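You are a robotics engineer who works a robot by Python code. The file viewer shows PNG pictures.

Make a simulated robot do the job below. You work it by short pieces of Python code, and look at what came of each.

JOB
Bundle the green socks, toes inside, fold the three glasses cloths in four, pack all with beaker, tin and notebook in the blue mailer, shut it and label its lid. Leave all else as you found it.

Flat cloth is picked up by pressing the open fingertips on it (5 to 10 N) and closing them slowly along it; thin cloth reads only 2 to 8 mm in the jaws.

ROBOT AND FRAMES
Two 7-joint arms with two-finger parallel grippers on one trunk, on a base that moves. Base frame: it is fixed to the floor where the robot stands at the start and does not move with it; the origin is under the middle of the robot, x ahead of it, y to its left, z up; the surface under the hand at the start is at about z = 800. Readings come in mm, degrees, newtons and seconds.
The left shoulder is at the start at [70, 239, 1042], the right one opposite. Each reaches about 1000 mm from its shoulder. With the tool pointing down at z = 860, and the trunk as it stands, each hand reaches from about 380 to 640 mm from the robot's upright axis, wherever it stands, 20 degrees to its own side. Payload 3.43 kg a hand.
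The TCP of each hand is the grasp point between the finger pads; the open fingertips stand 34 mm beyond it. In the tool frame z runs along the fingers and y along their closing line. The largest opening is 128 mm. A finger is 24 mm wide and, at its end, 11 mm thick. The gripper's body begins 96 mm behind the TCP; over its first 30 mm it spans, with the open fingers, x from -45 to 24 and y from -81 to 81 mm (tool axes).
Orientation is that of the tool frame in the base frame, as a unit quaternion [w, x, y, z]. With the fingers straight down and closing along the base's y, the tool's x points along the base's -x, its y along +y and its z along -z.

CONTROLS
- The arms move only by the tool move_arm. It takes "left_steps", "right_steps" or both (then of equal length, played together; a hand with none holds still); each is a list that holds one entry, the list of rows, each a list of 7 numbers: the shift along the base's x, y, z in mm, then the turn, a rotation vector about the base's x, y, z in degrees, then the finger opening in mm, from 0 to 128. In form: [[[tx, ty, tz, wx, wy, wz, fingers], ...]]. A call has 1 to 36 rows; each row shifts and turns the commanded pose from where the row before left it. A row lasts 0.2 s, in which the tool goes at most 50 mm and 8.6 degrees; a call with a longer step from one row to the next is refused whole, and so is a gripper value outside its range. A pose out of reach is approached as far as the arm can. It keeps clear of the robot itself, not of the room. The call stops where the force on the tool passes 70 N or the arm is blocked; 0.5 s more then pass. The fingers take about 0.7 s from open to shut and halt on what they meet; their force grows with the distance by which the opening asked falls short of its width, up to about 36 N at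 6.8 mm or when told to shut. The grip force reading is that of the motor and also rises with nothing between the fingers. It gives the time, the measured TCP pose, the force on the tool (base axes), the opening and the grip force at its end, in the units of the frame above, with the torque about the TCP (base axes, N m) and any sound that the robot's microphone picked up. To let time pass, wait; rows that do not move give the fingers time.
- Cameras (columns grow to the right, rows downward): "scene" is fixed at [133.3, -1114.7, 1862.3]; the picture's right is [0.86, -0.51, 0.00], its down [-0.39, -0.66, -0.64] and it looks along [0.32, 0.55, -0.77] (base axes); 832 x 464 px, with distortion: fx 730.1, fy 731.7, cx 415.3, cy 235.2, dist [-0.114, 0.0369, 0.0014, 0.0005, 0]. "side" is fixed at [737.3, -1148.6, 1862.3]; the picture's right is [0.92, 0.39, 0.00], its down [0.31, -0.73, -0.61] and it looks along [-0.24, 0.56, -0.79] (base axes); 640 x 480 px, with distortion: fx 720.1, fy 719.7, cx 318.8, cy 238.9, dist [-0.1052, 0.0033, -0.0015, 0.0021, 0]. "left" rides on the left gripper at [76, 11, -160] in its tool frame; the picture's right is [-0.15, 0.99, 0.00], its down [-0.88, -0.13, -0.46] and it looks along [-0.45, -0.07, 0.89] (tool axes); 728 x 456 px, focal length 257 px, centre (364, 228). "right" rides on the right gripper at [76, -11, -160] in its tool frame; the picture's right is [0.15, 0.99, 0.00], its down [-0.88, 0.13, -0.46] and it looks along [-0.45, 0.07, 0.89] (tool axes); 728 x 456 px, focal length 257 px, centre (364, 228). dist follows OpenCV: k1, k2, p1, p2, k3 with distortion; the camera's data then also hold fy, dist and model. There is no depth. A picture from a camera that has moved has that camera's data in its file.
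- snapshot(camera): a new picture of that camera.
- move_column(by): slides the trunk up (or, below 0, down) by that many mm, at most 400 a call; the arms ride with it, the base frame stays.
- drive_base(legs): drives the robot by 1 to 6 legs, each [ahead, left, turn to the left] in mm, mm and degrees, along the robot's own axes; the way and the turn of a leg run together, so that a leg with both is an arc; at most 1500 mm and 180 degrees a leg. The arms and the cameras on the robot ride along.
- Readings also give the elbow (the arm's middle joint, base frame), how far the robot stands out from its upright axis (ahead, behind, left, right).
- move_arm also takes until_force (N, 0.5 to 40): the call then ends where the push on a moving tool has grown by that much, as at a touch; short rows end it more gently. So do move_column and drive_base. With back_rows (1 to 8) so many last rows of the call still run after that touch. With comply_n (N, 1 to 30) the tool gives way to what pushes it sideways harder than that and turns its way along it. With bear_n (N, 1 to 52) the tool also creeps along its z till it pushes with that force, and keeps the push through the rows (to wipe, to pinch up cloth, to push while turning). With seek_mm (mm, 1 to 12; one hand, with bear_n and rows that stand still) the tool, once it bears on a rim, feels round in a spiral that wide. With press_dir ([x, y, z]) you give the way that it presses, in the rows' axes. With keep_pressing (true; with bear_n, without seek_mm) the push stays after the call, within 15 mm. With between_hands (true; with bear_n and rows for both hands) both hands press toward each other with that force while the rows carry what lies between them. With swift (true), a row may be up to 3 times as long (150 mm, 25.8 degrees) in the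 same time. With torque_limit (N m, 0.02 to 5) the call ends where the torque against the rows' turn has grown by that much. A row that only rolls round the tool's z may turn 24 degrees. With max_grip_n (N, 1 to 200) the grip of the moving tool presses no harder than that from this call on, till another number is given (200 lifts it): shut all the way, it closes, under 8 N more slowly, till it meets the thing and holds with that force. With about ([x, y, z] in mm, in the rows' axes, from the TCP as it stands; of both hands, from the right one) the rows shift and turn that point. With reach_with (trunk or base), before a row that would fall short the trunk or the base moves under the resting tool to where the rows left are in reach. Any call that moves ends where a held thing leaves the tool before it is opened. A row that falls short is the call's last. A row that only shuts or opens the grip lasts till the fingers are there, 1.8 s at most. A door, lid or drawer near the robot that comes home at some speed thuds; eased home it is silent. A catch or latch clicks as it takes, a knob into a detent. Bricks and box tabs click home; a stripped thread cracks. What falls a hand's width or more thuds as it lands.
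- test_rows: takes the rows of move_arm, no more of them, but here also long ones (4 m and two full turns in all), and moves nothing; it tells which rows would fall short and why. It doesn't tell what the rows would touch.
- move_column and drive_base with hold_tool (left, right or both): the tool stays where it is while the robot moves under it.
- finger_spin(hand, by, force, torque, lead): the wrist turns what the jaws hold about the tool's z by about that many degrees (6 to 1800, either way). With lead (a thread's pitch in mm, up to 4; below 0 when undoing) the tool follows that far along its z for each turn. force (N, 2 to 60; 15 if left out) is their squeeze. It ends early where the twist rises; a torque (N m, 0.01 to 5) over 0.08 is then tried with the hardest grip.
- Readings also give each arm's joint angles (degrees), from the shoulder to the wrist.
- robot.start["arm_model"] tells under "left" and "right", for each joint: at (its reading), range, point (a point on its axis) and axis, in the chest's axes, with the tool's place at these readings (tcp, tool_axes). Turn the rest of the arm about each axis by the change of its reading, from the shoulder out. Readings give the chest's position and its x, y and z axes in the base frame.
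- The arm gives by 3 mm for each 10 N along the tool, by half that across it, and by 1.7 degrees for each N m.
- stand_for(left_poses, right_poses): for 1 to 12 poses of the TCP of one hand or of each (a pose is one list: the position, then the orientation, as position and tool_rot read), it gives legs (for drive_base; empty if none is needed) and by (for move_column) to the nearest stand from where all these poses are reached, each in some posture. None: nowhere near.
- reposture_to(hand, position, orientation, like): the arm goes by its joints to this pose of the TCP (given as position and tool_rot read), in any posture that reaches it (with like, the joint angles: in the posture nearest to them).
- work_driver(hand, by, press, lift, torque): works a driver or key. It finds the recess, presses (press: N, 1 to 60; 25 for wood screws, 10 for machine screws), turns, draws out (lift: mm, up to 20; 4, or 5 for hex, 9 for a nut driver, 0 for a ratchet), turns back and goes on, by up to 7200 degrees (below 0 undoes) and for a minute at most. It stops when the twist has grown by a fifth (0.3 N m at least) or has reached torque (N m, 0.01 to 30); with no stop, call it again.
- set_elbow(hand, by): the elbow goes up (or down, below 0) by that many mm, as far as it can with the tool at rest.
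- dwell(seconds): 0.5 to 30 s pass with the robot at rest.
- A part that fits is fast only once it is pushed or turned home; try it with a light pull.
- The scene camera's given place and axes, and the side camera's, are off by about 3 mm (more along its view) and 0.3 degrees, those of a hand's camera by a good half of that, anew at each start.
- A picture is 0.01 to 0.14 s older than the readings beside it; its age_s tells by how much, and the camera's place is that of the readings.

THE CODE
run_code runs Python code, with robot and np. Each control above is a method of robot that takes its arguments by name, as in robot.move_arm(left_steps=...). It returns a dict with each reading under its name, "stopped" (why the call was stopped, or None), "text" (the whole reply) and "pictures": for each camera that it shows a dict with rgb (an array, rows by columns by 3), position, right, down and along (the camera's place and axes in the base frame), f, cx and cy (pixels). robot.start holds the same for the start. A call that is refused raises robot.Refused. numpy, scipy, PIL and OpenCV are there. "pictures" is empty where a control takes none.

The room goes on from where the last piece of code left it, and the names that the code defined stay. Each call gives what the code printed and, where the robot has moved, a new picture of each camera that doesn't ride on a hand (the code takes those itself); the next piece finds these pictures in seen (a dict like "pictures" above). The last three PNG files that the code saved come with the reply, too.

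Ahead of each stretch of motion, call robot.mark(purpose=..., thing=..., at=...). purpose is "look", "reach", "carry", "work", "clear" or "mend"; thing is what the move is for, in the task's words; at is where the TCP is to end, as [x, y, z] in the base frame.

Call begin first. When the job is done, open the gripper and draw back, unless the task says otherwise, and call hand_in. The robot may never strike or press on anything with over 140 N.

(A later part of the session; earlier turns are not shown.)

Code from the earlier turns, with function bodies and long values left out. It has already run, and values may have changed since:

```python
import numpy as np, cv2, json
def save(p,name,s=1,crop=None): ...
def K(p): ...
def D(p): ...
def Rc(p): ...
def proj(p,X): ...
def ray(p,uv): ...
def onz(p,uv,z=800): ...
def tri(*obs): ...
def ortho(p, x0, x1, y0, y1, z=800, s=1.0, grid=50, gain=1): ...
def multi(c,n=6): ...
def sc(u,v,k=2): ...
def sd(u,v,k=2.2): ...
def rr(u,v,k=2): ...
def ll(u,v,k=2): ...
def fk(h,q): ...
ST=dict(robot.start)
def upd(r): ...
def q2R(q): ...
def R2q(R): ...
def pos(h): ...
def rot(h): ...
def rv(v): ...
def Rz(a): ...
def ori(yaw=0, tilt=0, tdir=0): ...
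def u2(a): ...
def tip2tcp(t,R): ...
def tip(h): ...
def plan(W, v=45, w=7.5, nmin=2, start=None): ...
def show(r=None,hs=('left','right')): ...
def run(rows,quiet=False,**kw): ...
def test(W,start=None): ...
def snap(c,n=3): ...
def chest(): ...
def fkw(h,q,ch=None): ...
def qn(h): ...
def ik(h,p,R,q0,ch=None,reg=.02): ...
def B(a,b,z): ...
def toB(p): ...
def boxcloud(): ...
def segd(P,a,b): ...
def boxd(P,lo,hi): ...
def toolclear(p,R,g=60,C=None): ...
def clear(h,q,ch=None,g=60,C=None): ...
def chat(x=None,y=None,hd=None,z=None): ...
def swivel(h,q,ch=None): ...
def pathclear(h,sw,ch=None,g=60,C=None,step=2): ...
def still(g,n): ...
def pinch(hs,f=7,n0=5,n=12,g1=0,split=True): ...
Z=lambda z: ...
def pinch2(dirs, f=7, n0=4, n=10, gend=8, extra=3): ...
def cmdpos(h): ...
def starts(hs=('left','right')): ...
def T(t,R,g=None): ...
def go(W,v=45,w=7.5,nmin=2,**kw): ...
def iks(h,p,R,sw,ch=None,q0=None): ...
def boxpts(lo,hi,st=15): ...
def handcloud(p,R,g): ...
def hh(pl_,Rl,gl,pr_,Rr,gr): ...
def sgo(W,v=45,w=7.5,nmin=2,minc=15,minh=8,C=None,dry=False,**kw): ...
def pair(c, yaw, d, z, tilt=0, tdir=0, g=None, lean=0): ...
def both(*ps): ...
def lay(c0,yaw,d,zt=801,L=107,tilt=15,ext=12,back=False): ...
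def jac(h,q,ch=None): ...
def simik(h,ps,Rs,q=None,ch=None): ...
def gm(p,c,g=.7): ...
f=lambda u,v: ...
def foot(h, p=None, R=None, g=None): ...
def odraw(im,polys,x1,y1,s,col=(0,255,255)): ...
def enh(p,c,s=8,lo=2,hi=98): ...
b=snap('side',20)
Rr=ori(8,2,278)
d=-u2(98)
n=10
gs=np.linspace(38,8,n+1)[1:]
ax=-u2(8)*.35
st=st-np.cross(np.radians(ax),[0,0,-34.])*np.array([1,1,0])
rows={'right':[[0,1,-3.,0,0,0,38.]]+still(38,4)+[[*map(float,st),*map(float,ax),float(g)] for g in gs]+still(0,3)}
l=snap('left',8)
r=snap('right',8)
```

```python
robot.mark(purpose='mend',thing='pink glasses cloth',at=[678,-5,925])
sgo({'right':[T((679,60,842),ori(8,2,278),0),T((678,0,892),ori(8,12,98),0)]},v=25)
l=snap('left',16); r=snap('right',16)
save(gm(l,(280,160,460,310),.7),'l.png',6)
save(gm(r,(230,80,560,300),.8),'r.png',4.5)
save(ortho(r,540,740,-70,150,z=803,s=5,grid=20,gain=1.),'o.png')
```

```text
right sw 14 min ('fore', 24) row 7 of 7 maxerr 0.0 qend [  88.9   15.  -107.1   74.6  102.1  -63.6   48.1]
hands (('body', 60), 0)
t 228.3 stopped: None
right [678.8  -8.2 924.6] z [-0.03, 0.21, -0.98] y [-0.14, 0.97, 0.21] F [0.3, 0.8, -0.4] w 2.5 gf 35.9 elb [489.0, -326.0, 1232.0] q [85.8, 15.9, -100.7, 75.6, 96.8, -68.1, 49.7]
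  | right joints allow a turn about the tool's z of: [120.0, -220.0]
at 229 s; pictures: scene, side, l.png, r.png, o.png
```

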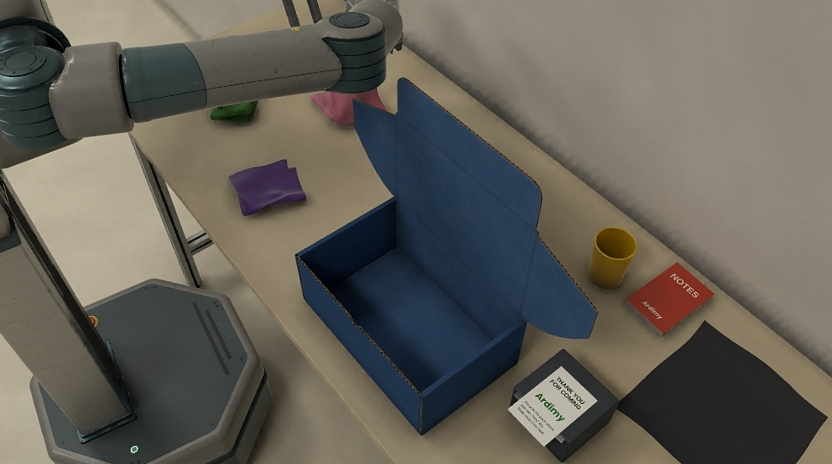

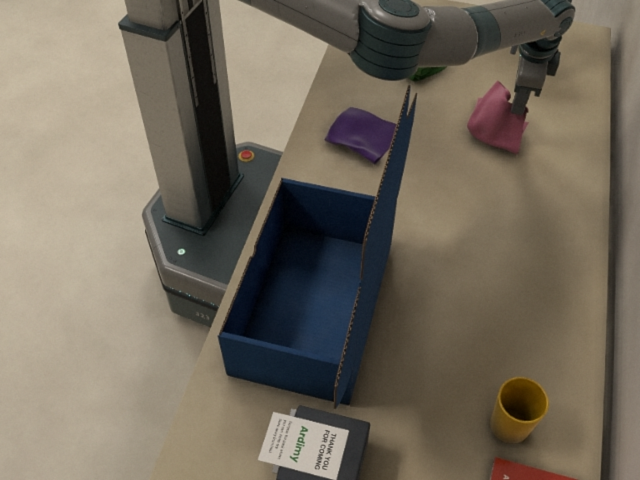

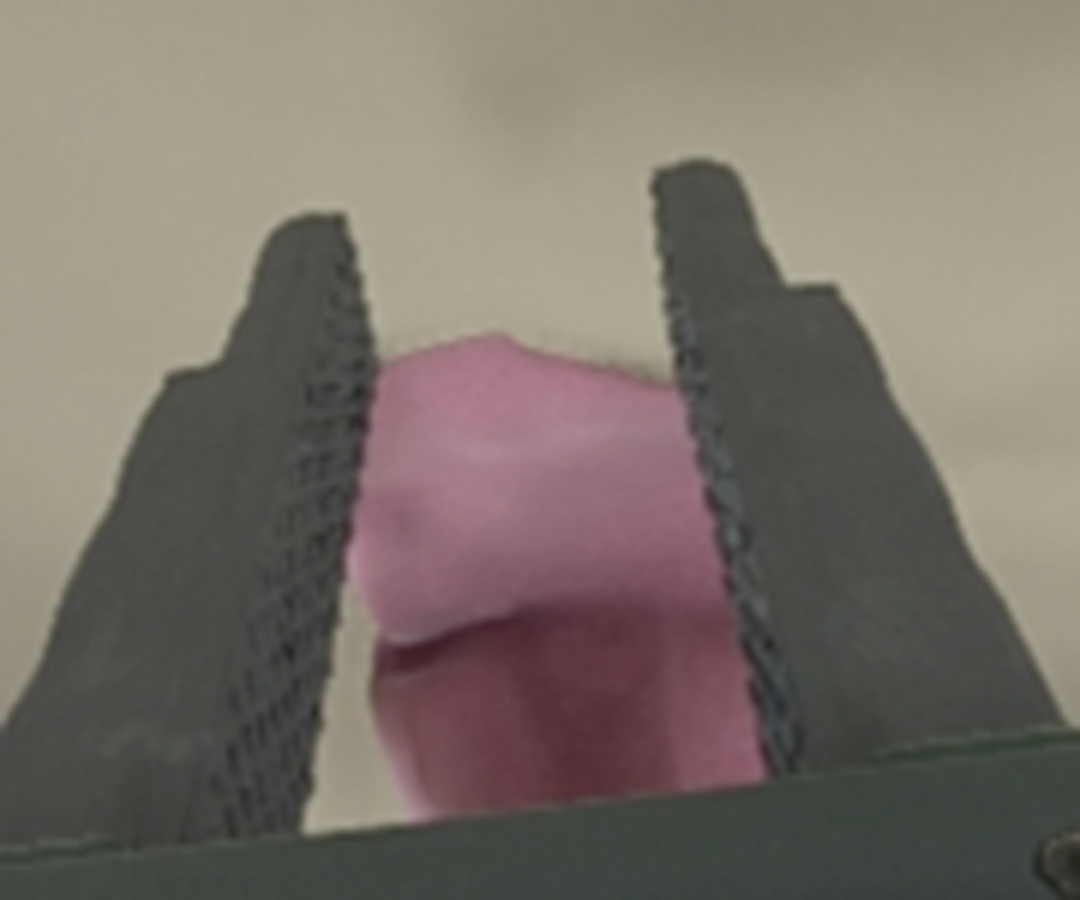

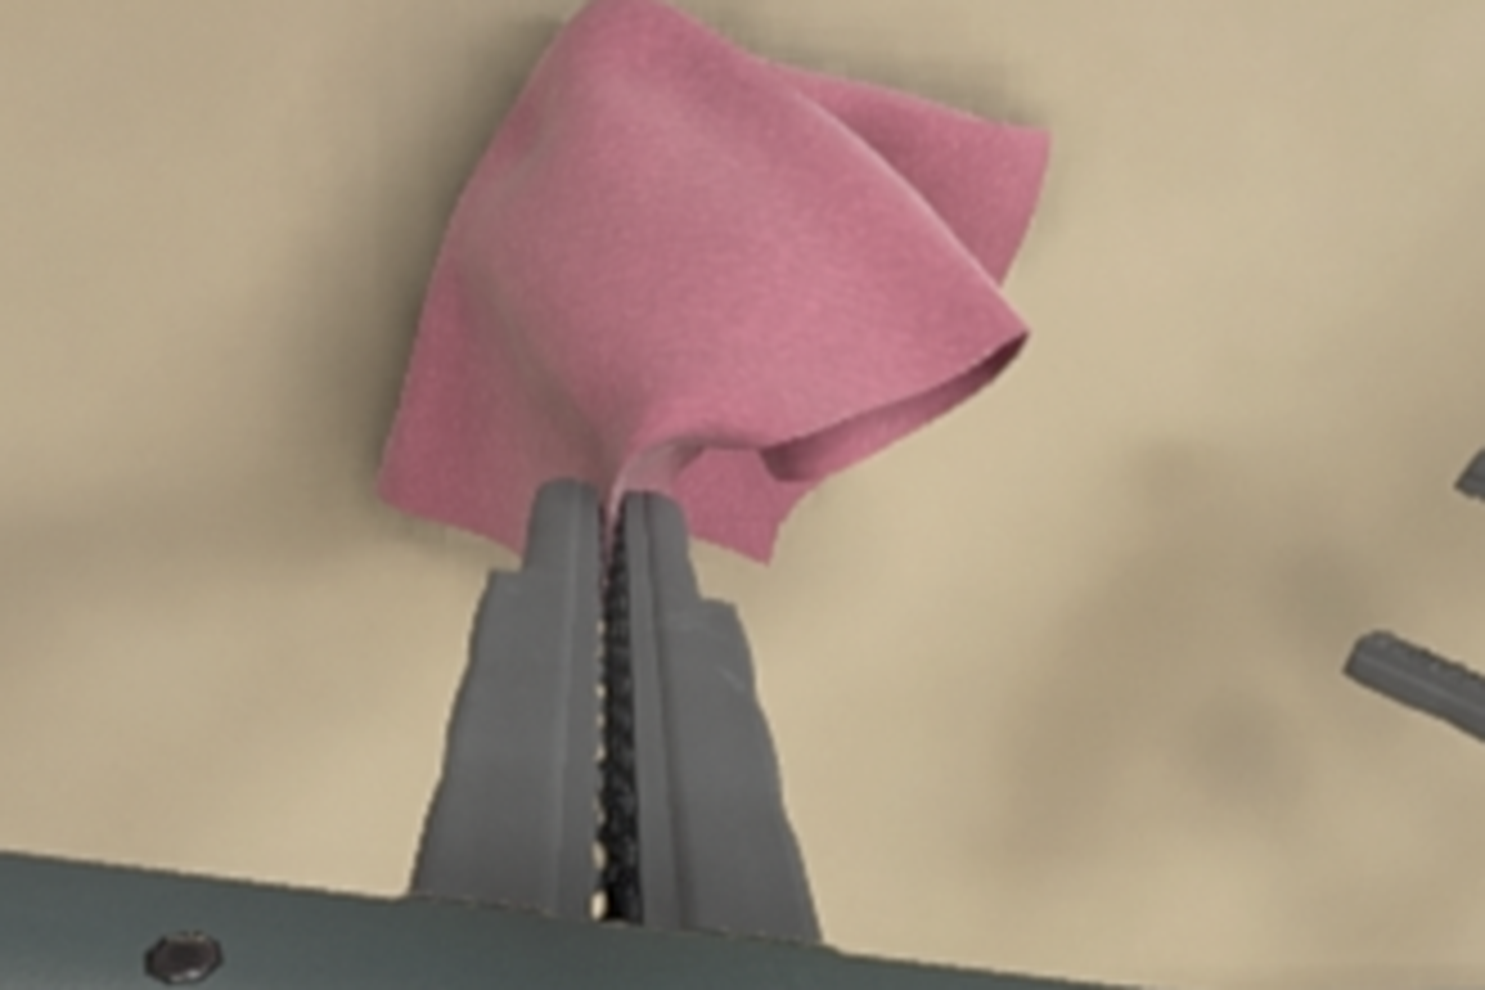

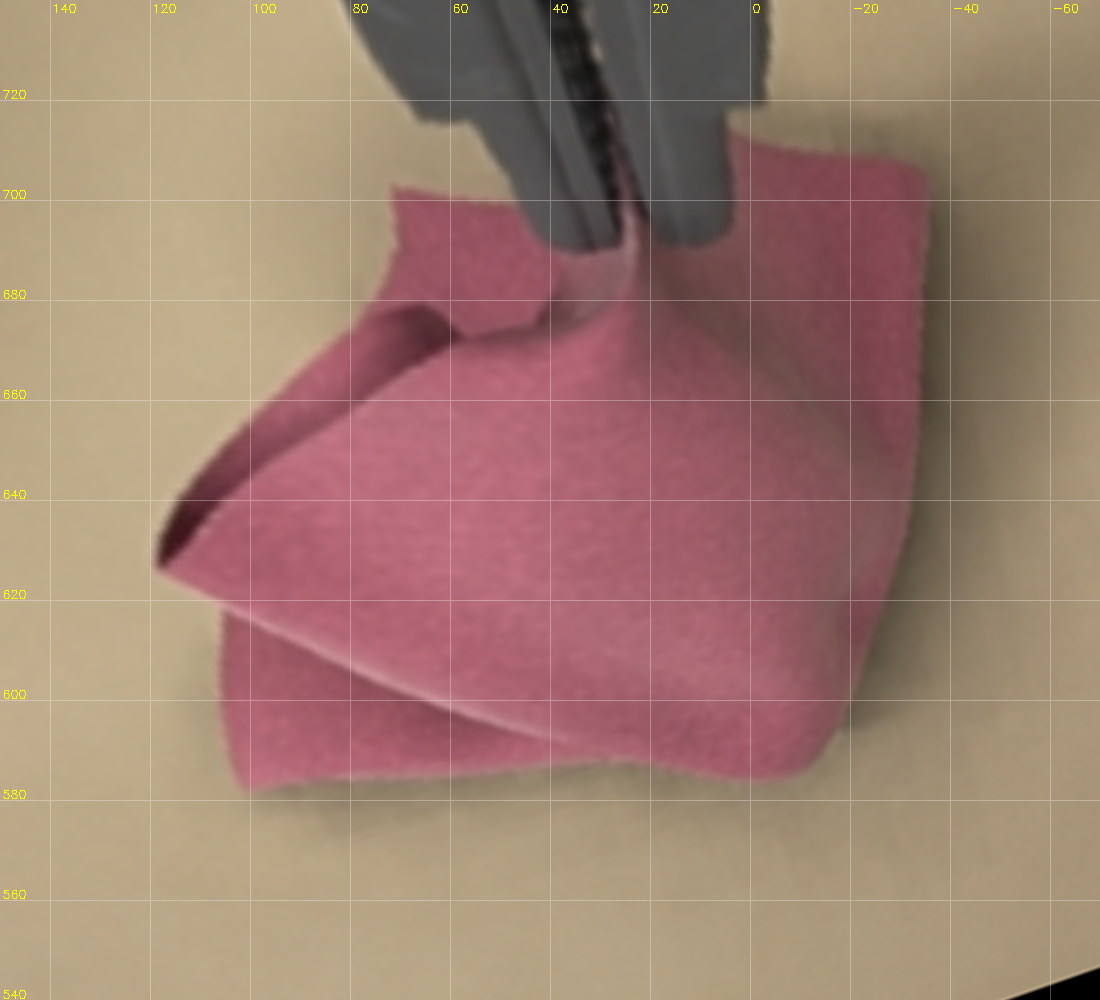

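```python
l=snap('left',30); r=snap('right',30)
save(ortho(l,580,720,-20,130,z=804,s=7,grid=20,gain=1.2),'o.png')
save(enh(l,(330,200,420,300),11),'l.png')
save(enh(r,(360,140,470,220),10),'r.png')
print(clear('right',qn('right')),swivel('right',qn('right')))
```

```text
('fore', 9) 7.9540555442555725
at 229 s; pictures: o.png, l.png, r.png
```

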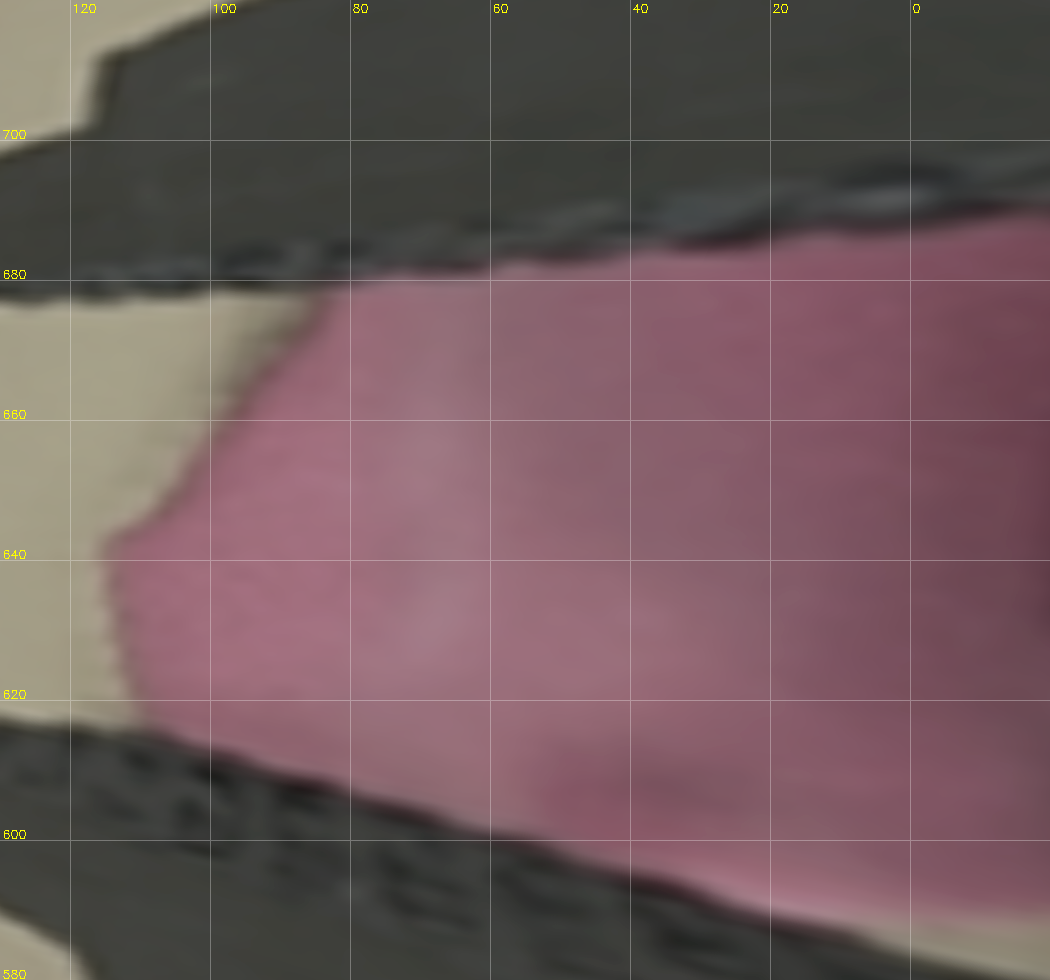

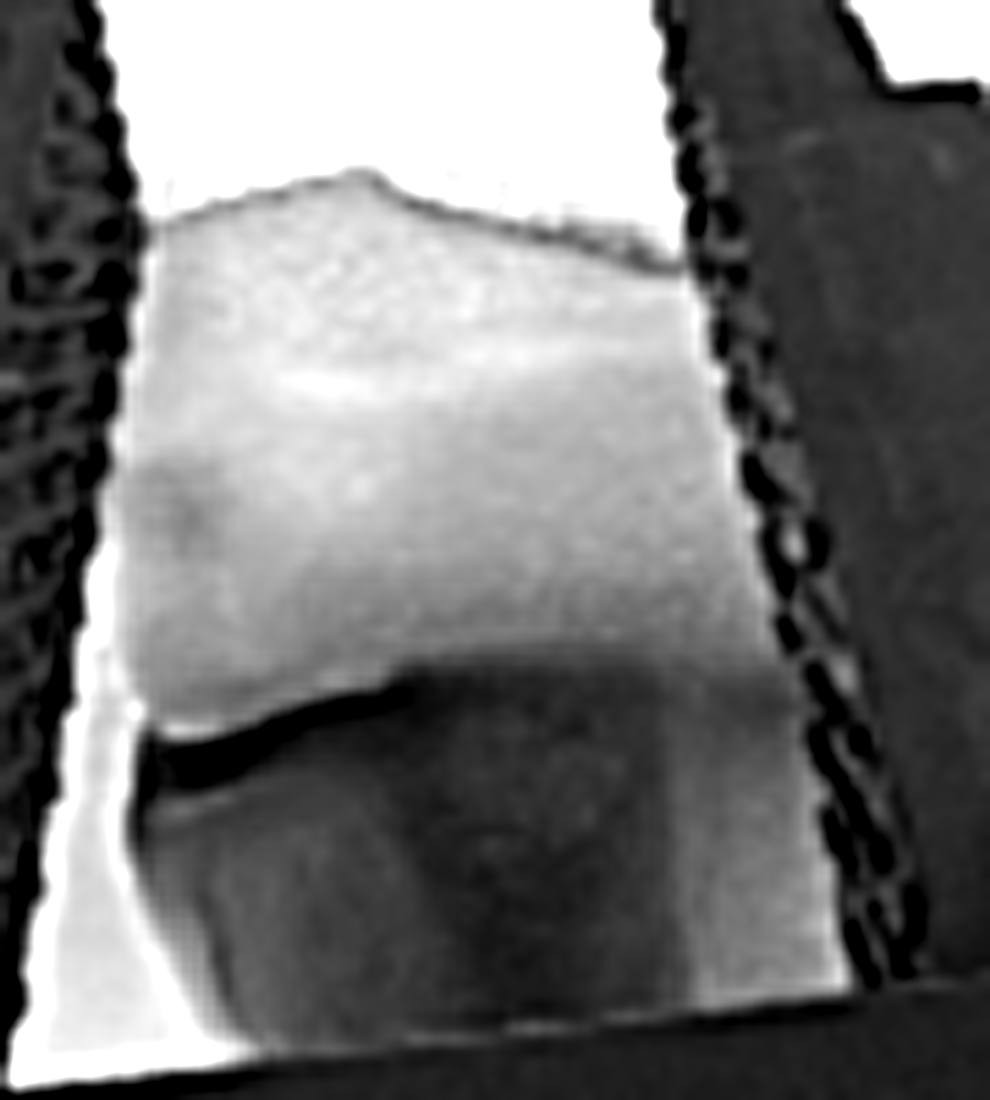

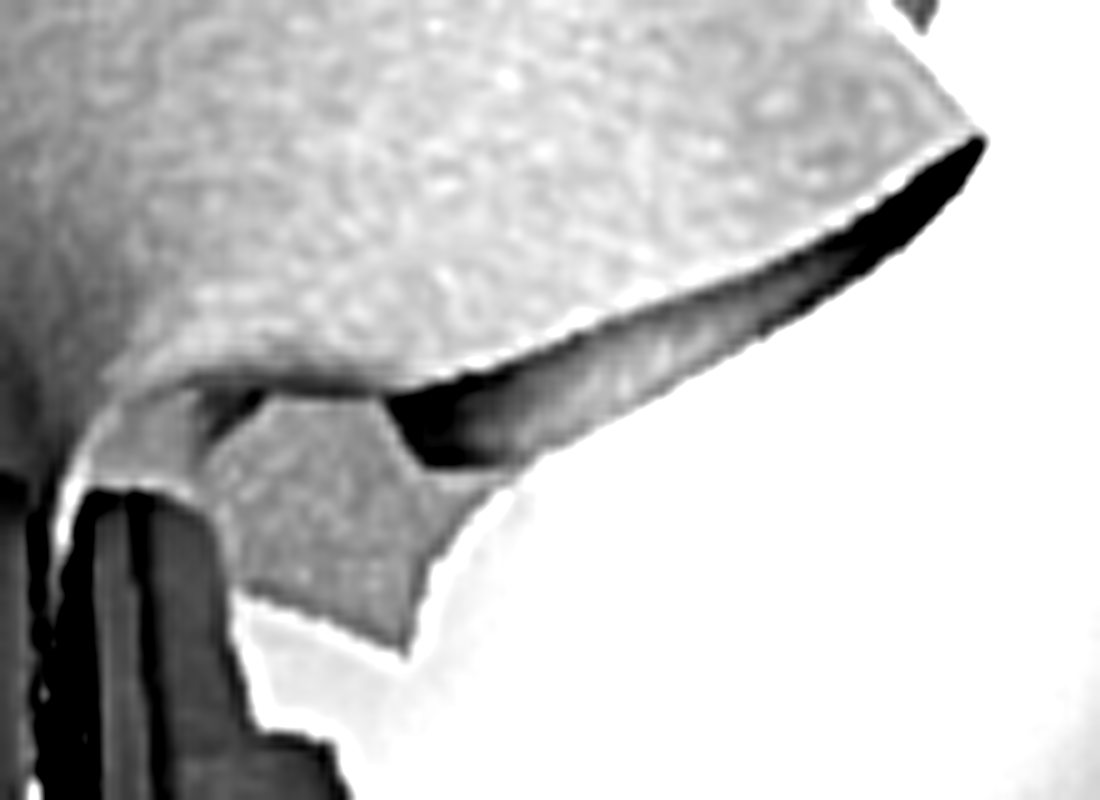

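```python
print(ST['trunk travel left (down, up)'],ST['chest position'])
nn=u2(49)
for tp,Rr2 in (((685,-70,860),ori(8,0)),((690,-95,840),ori(8,0)),((690,-60,865),ori(30,5,98)),((700,-60,865),ori(49,0))):
    pr=tip2tcp(np.array(tp,float),Rr2)
    for sw in (8,18,28,38):
        q,e=iks('right',pr,Rr2,sw,None,qn('right'));print(tp,sw,clear('right',q),e,np.round(fkw('right',q)[2][3]),end=' | ')
    print()
    for Rl in (ori(-41),ori(-41,12,-41),ori(-131)):
        for tl in ((652,63,801),(640,48,850)):
            print('   ',hh(tip2tcp(np.array(tl,float),Rl),Rl,40,pr,Rr2,0),end='')
    print()
```

```text
[-751.0, 189.0] [6.0, 1.1, 1268.8]
(685, -70, 860) 8 ('fore', -4) 0.0 [ 488. -331. 1216.] | (685, -70, 860) 18 ('fore', 16) 0.0 [ 493. -322. 1249.] | (685, -70, 860) 28 ('fore', 44) 0.0 [ 496. -306. 1281.] | (685, -70, 860) 38 ('fore', 75) 0.0 [ 497. -286. 1310.] | 
    ('body', 0)    ('body', 0)    ('body', 24)    ('body', 13)    ('body', 0)    ('wrist', -16)
(690, -95, 840) 8 ('fore', -15) 0.0 [ 483. -345. 1204.] | (690, -95, 840) 18 ('fore', -2) 0.0 [ 489. -336. 1237.] | (690, -95, 840) 28 ('fore', 23) 0.0 [ 494. -321. 1268.] | (690, -95, 840) 38 ('fore', 53) 0.0 [ 496. -301. 1296.] | 
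    ('body', 6)    ('body', 7)    ('body', 39)    ('body', 33)    ('body', 0)    ('body', 0)
(690, -60, 865) 8 ('fore', -8) 0.0 [ 487. -338. 1218.] | (690, -60, 865) 18 ('fore', 12) 0.0 [ 492. -328. 1251.] | (690, -60, 865) 28 ('fore', 40) 0.0 [ 495. -314. 1282.] | (690, -60, 865) 38 ('fore', 70) 0.0 [ 496. -294. 1311.] | 
    ('body', 0)    ('body', 0)    ('body', 26)    ('body', 16)    ('body', 0)    ('wrist', -5)
(700, -60, 865) 8 ('fore', 8) 0.0 [ 492. -313. 1218.] | (700, -60, 865) 18 ('fore', 27) 0.0 [ 496. -304. 1249.] | (700, -60, 865) 28 ('fore', 53) 0.0 [ 499. -290. 1279.] | (700, -60, 865) 38 ('fore', 83) 0.0 [ 499. -272. 1306.] | 
    ('body', 0)    ('body', 0)    ('body', 28)    ('body', 17)    ('body', 0)    ('wrist', -11)
at 229 s; pictures: none, as the robot has not moved
```

```python
for dz in (60,100,140):
    ch=chat(z=1268.8+dz);print('dz',dz)
    for tp,Rr2 in (((678,0,892),ori(8,12,98)),((688,-50,875),ori(20,6,98)),((692,-85,850),ori(25,3,98)),((680,80,803),ori(8,0))):
        pr=tip2tcp(np.array(tp,float),Rr2)
        for sw in (5,15,25):
            q,e=iks('right',pr,Rr2,sw,ch,qn('right'));print(tp,sw,clear('right',q,ch),e,round(q[3]),end=' | ')
        print()
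    Rl=ori(-41,10,-41);q,e=iks('left',tip2tcp(np.array((660,96,801.)),Rl),Rl,2,ch,qn('left'));print('left',q,e)
Rr2=ori(25,3,98);pr=tip2tcp(np.array((692,-85,850.)),Rr2)
for Rl in (ori(-41),ori(-41,6,-41),ori(-41,10,-41)):
    print([hh(tip2tcp(np.array(tl,float),Rl),Rl,40,pr,Rr2,0) for tl in ((660,96,801),(647,81,850),(625,55,805))])
```

```text
dz 60
(678, 0, 892) 5 ('fore', 22) 0.0 71 | (678, 0, 892) 15 ('fore', 44) 0.0 71 | (678, 0, 892) 25 ('fore', 72) 0.0 71 | 
(688, -50, 875) 5 ('fore', 10) 0.0 70 | (688, -50, 875) 15 ('fore', 29) 0.0 70 | (688, -50, 875) 25 ('fore', 56) 0.0 70 | 
(692, -85, 850) 5 ('fore', -4) 0.0 69 | (692, -85, 850) 15 ('fore', 11) 0.0 69 | (692, -85, 850) 25 ('fore', 35) 0.0 69 | 
(680, 80, 803) 5 ('fore', 95) 0.0 46 | (680, 80, 803) 15 ('fore', 110) 0.0 46 | (680, 80, 803) 25 ('fore', 128) 0.0 46 | 
left [ 69.3  24.6 -97.8  82.3  68.6 -62.6  22.4] 0.0
dz 100
(678, 0, 892) 5 ('fore', 38) 0.0 68 | (678, 0, 892) 15 ('fore', 59) 0.0 68 | (678, 0, 892) 25 ('fore', 85) 0.0 68 | 
(688, -50, 875) 5 ('fore', 25) 0.0 66 | (688, -50, 875) 15 ('fore', 44) 0.0 66 | (688, -50, 875) 25 ('fore', 68) 0.0 66 | 
(692, -85, 850) 5 ('fore', 11) 0.0 64 | (692, -85, 850) 15 ('fore', 26) 0.0 64 | (692, -85, 850) 25 ('fore', 48) 0.0 64 | 
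(680, 80, 803) 5 ('fore', 121) 0.0 37 | (680, 80, 803) 15 ('fore', 132) 0.0 37 | (680, 80, 803) 25 ('fore', 146) 0.0 37 | 
left [ 66.1  23.  -98.4  77.6  67.2 -59.4  20.5] 0.0
dz 140
(678, 0, 892) 5 ('fore', 56) 0.0 63 | (678, 0, 892) 15 ('fore', 75) 0.0 63 | (678, 0, 892) 25 ('fore', 98) 0.0 63 | 
(688, -50, 875) 5 ('fore', 42) 0.0 61 | (688, -50, 875) 15 ('fore', 60) 0.0 61 | (688, -50, 875) 25 ('fore', 82) 0.0 61 | 
(692, -85, 850) 5 ('fore', 28) 0.0 59 | (692, -85, 850) 15 ('fore', 42) 0.0 59 | (692, -85, 850) 25 ('fore', 61) 0.0 59 | 
(680, 80, 803) 5 ('fore', 156) 0.0 23 | (680, 80, 803) 15 ('fore', 162) 0.0 23 | (680, 80, 803) 25 ('fore', 169) 0.0 23 | 
left [ 63.   20.9 -98.8  72.   66.4 -56.1  18.2] 0.0
[('body', 27), ('body', 19), ('body', 16)]
[('body', 43), ('body', 31), ('body', 34)]
[('body', 55), ('body', 40), ('body', 45)]
at 229 s; pictures: none, as the robot has not moved
```

```python
robot.mark(purpose='mend',thing='pink glasses cloth',at=[679,-8,925])
r=upd(robot.move_column(by=120,hold_tool='both'));show(r);print(ST['chest position'],clear('right',qn('right')),swivel('right',qn('right')))
Rl=ori(-41,6,-41)
W={'left':[T((655,160,862),ori(-65,18,-70),40),T((660,98,835),Rl,42)],
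   'right':[T((687,-48,880),ori(18,7,98),0),T((692,-85,852),ori(25,3,98),0)]}
print(sgo(W,v=30,dry=True))
```

```text
t 231.1 stopped: None
left [649.4 232.7 888.3] z [0.0, -0.53, -0.85] y [1.0, 0.0, 0.0] F [-0.5, -1.1, -1.3] w 38.6 gf 0.1 elb [363.0, 500.0, 1215.0] q [58.5, 41.7, -82.3, 72.8, 103.2, -55.9, -72.1]
right [679.   -8.1 923.6] z [-0.03, 0.2, -0.98] y [-0.14, 0.97, 0.21] F [0.2, 0.3, -0.2] w 2.5 gf 36.2 elb [481.0, -301.0, 1281.0] q [76.2, 12.4, -104.0, 66.1, 93.0, -60.5, 44.5]
[6.4, 1.5, 1389.5] ('fore', 54) 8.540671055049065
left sw -1 min ('body', 290) row 9 of 9 maxerr 0.0 qend [ 66.2  21.5 -95.3  75.8  69.  -65.9  18.1]
right sw 9 min ('fore', 24) row 9 of 9 maxerr 0.0 qend [  72.9   14.9 -103.5   62.1   85.5  -64.6   24.6]
hands (('body', 42), 9)
True
at 231 s; pictures: scene, side
```

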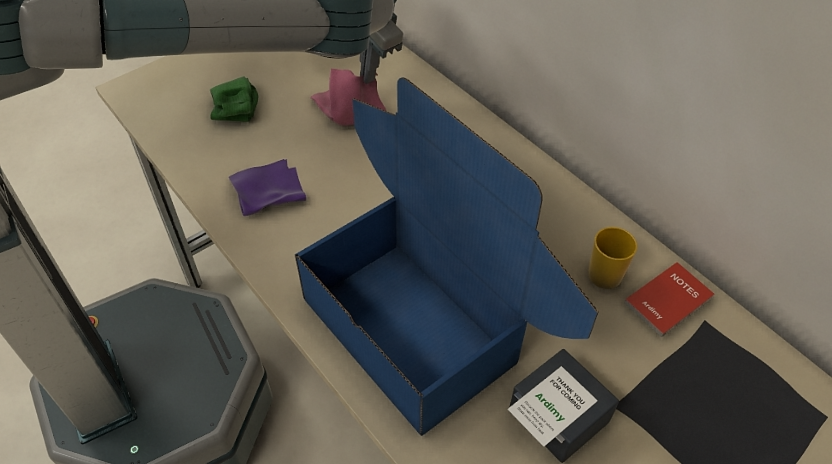

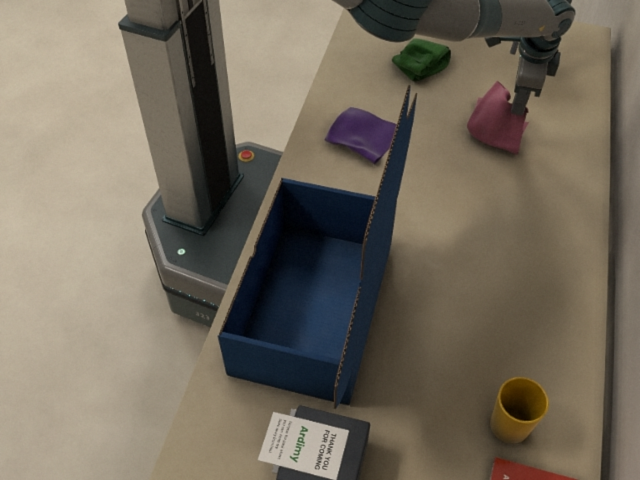

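```python
robot.mark(purpose='mend',thing='pink glasses cloth',at=[660,105,875])
W={'left':[T((655,170,862),ori(-65,18,-70),40),T((664,108,842),Rl,42)],
   'right':[T((687,-45,882),ori(18,7,98),0),T((692,-78,858),ori(25,3,98),0)]}
sgo(W,v=30)
print(clear('right',qn('right')),swivel('right',qn('right')))
l=snap('left',16); r=snap('right',16)
save(gm(l,(200,60,520,290),.7),'l.png',4.5)
save(gm(r,(230,40,560,300),.8),'r.png',4)
save(ortho(l,540,740,-70,150,z=803,s=5,grid=20,gain=1.2),'o.png')
```

```text
left sw -1 min ('body', 301) row 9 of 9 maxerr 0.0 qend [ 66.6  22.6 -94.8  76.2  69.5 -66.4  17.1]
right sw 9 min ('fore', 29) row 9 of 9 maxerr 0.0 qend [  73.5   14.4 -103.6   62.4   85.7  -65.    25.3]
hands (('body', 43), 9)
t 234.1 stopped: None
left [661.9 110.4 876.3] z [0.08, -0.07, -0.99] y [0.66, 0.75, 0.0] F [0.6, 0.7, 0.1] w 41.6 gf 0.1 elb [443.0, 378.0, 1228.0] q [66.8, 23.1, -94.9, 77.0, 69.6, -66.3, 17.2]
right [692.  -79.7 892.4] z [-0.01, 0.06, -1.0] y [-0.41, 0.91, 0.06] F [0.6, 0.4, 0.0] w 2.5 gf 35.8 elb [477.0, -315.0, 1277.0] q [75.8, 14.2, -108.1, 63.8, 88.9, -62.2, 27.0]
  | left joints allow a turn about the tool's z of: [190.0, -210.0]
  | right joints allow a turn about the tool's z of: [140.0, -190.0]
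('fore', 36) 12.952640761469203
at 234 s; pictures: scene, side, l.png, r.png, o.png
```

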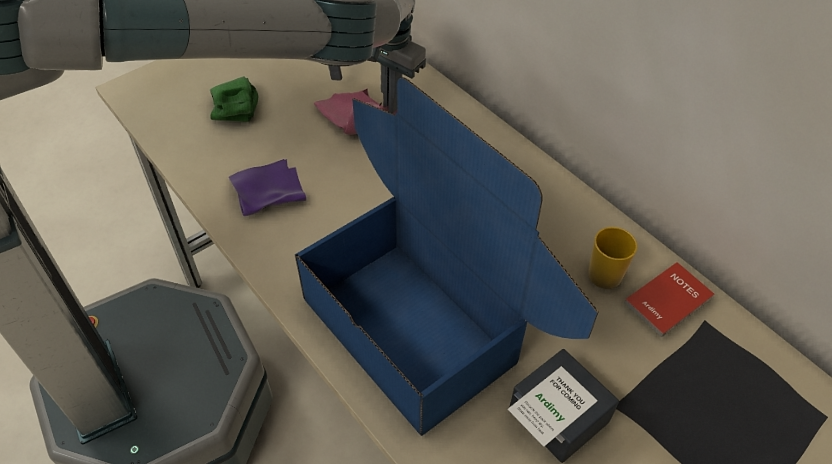

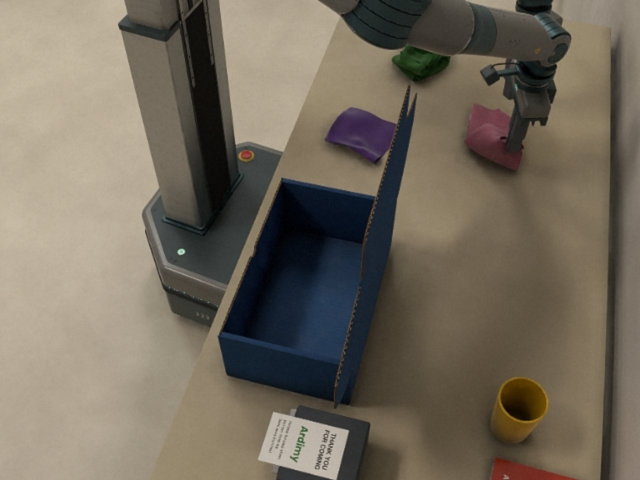

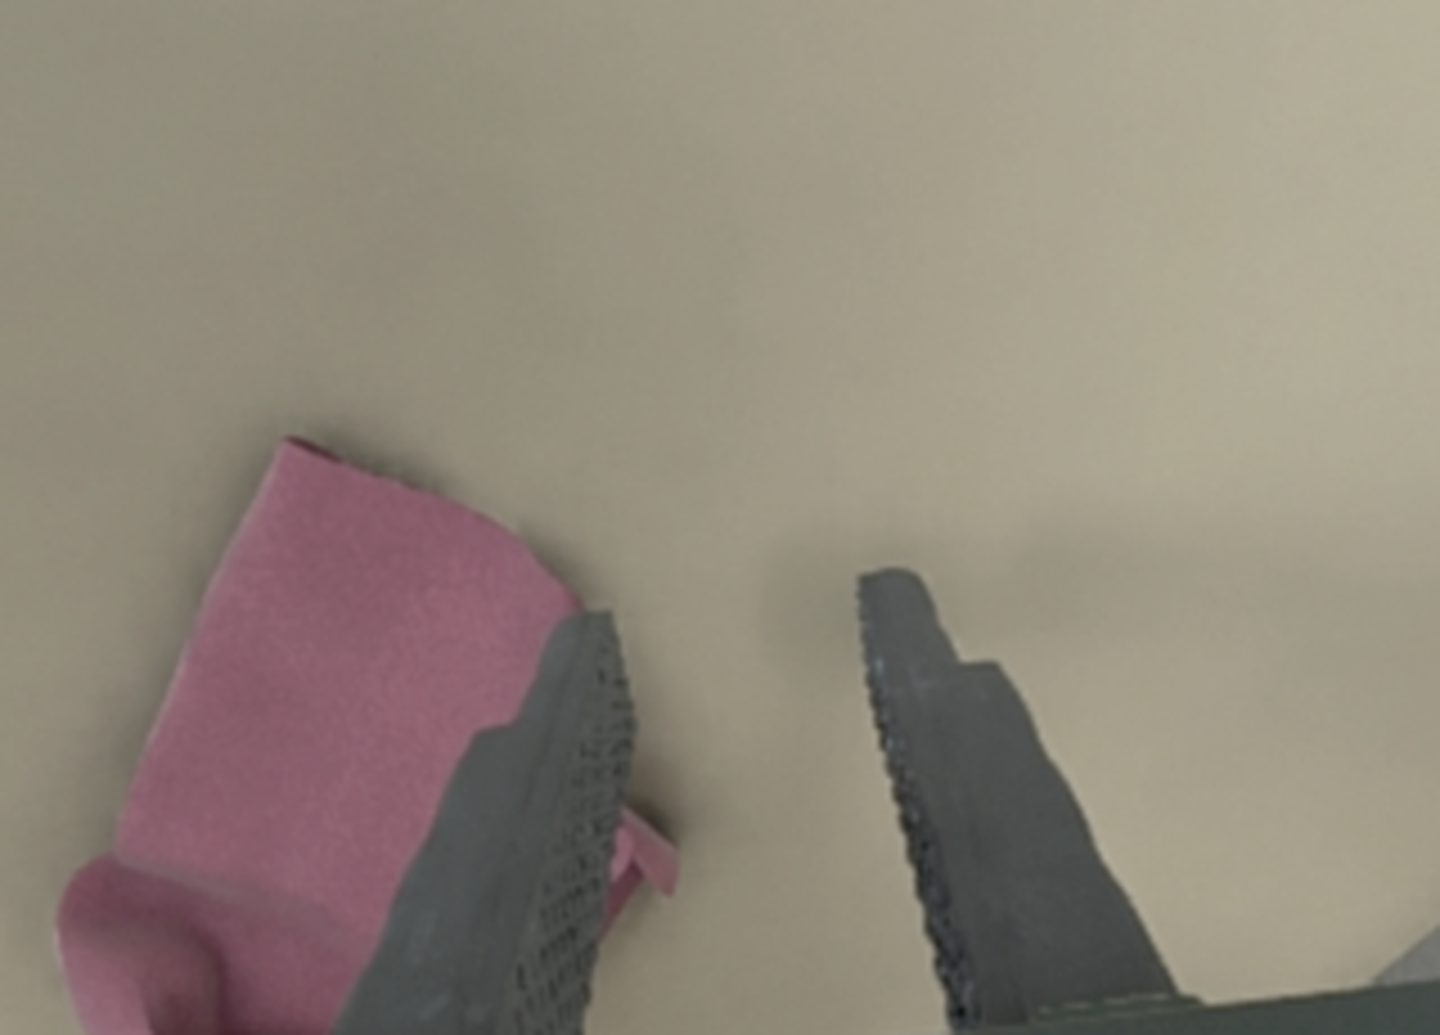

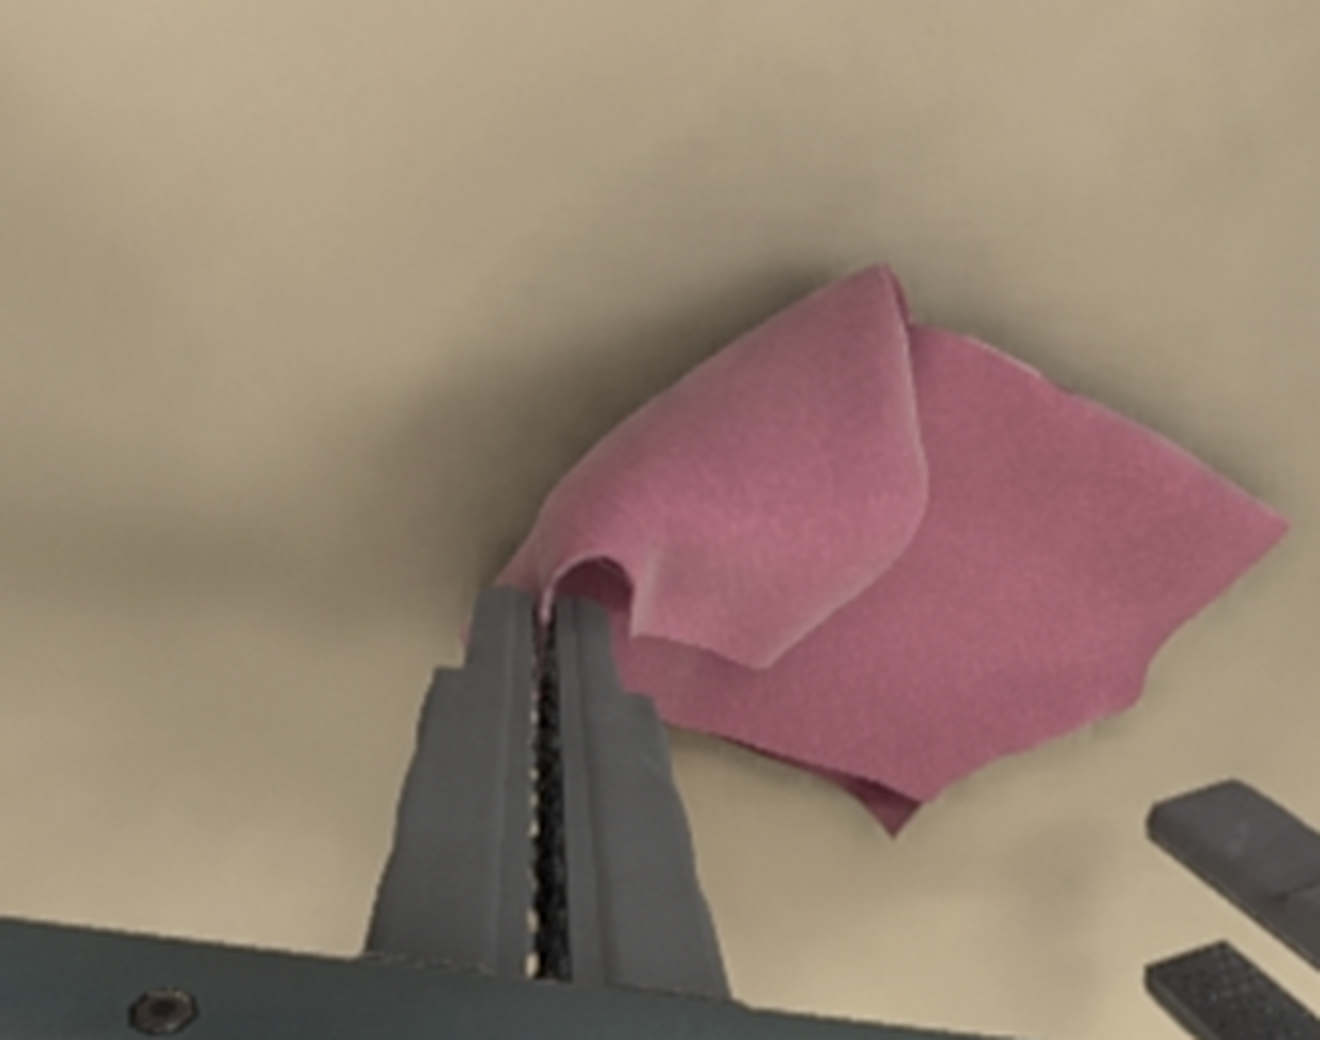

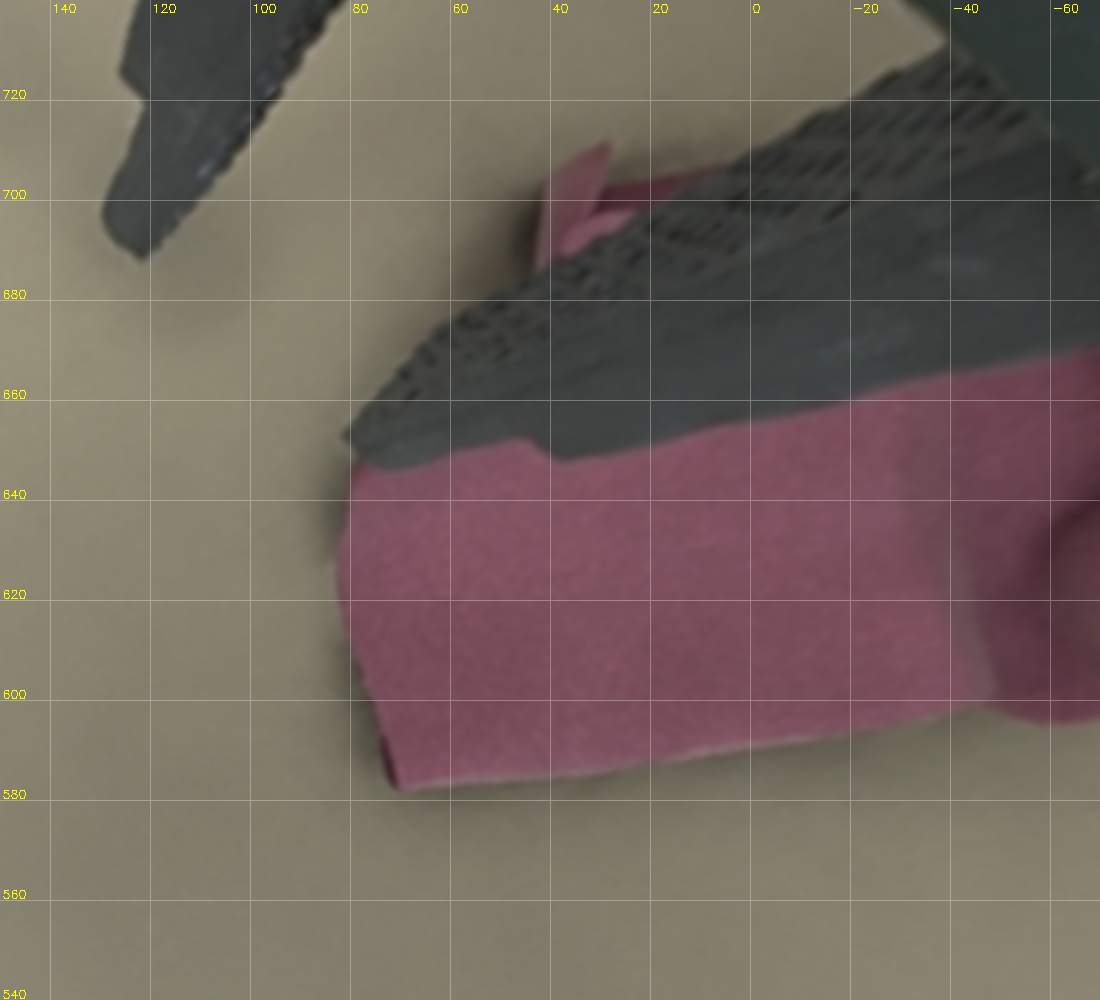

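```python
l=snap('left',30); r=snap('right',30); b=snap('side',20)
save(gm(l,(300,200,390,300),.7),'l.png',10)
save(gm(r,(380,150,560,270),.8),'r.png',7)
save(ortho(r,560,740,-90,110,z=804,s=5.5,grid=20,gain=1.),'o.png')
```

```text
at 234 s; pictures: l.png, r.png, o.png
```

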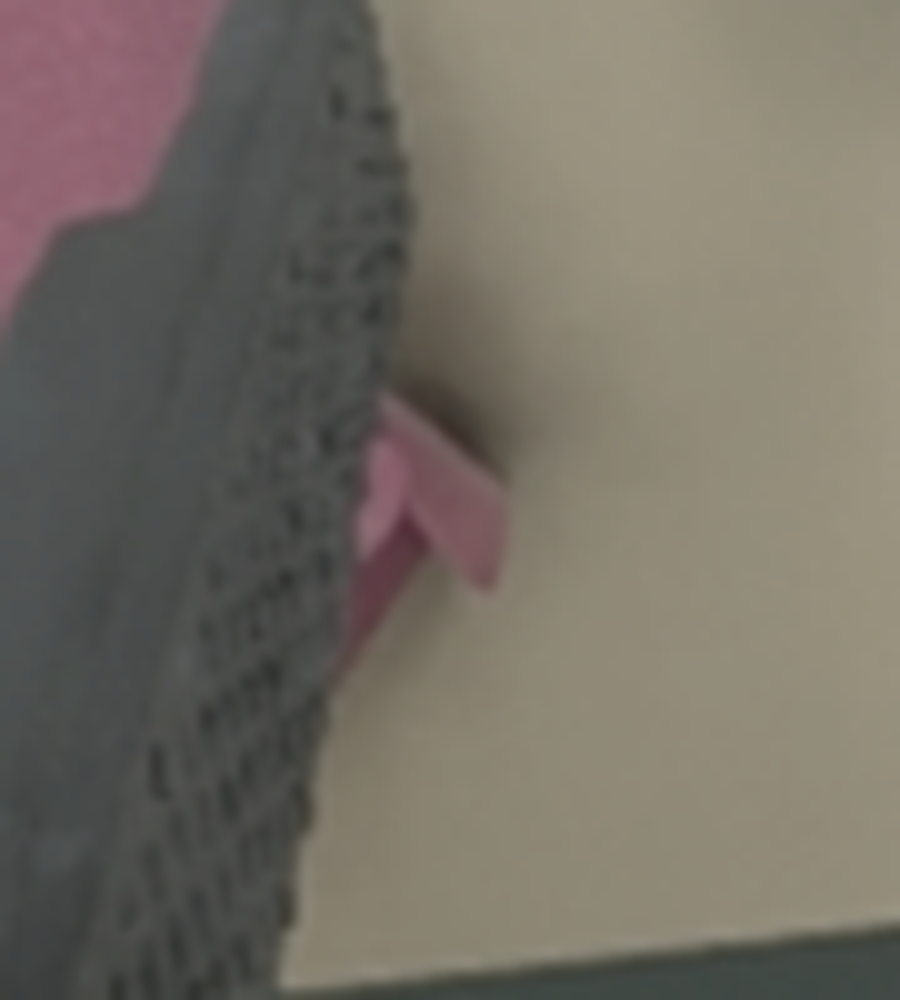

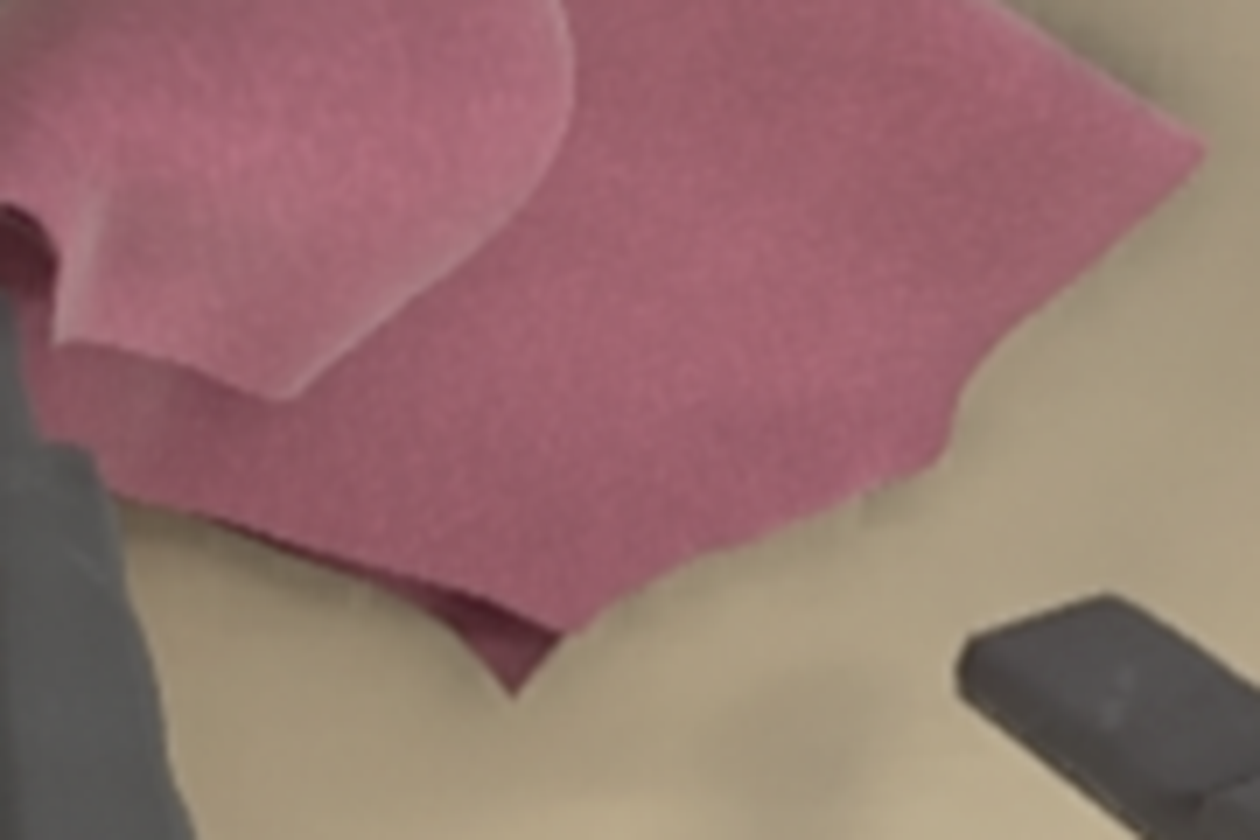

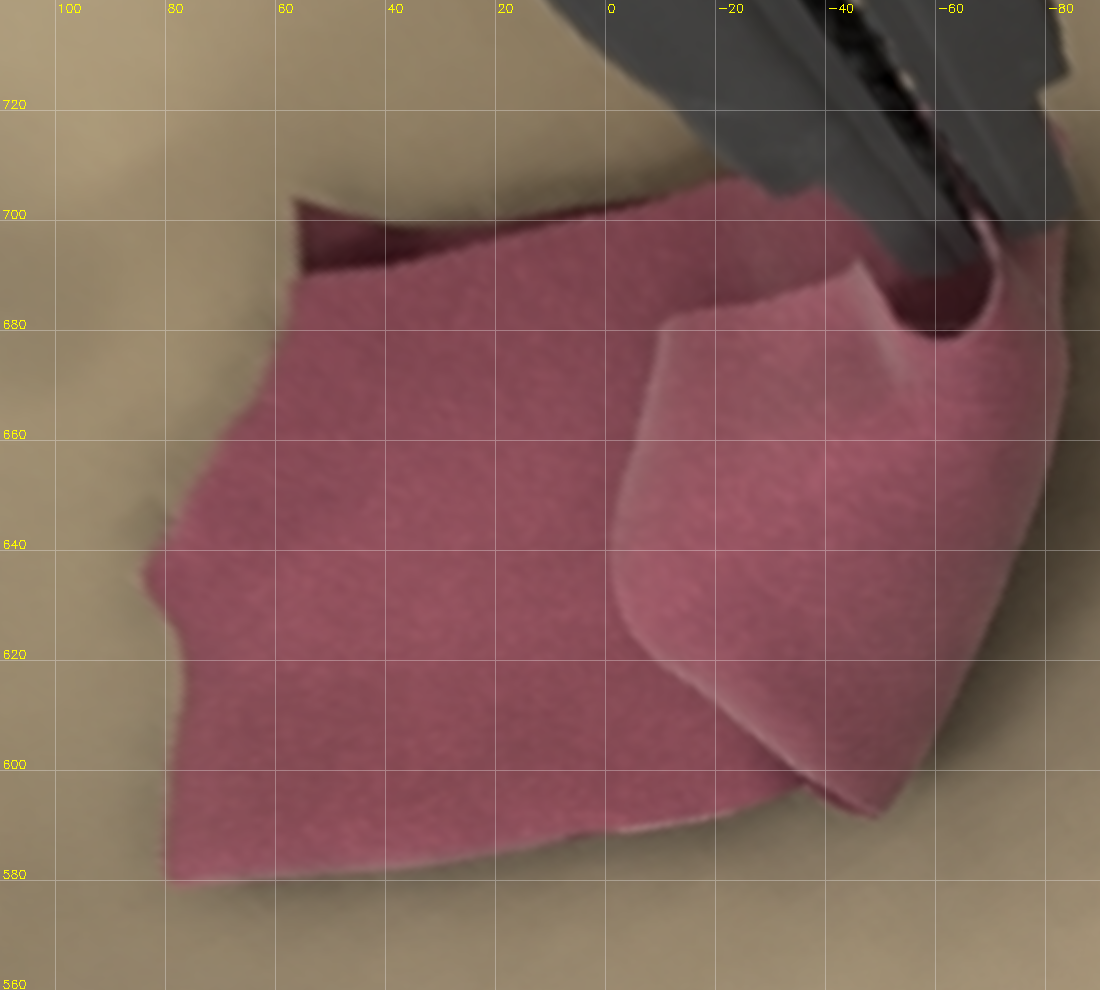

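```python
robot.mark(purpose='mend',thing='pink glasses cloth',at=[665,95,860])
sgo({'left':[T((668,82,826),ori(-80,22,-80),90)]},v=30)
l=snap('left',30)
save(gm(l,(250,130,480,300),.7),'l.png',6)
save(enh(l,(290,170,440,290),8),'e.png')
save(ortho(l,560,740,-90,110,z=804,s=5.5,grid=20,gain=1.2),'o.png')
```

```text
left sw -1 min ('body', 301) row 0 of 7 maxerr 0.0 qend [ 63.   26.1 -92.7  72.   84.2 -50.7 -36.9]
hands (('body', 43), 0)
t 236.6 stopped: None
left [666.   94.9 857.6] z [0.06, -0.37, -0.93] y [0.98, 0.17, -0.0] F [0.3, -0.6, -0.1] w 89.7 gf 0.1 elb [422.0, 401.0, 1206.0] q [62.3, 26.5, -91.3, 72.6, 83.2, -51.5, -36.8]
  | left joints allow a turn about the tool's z of: [130.0, -210.0]
at 237 s; pictures: scene, side, l.png, e.png, o.png
```

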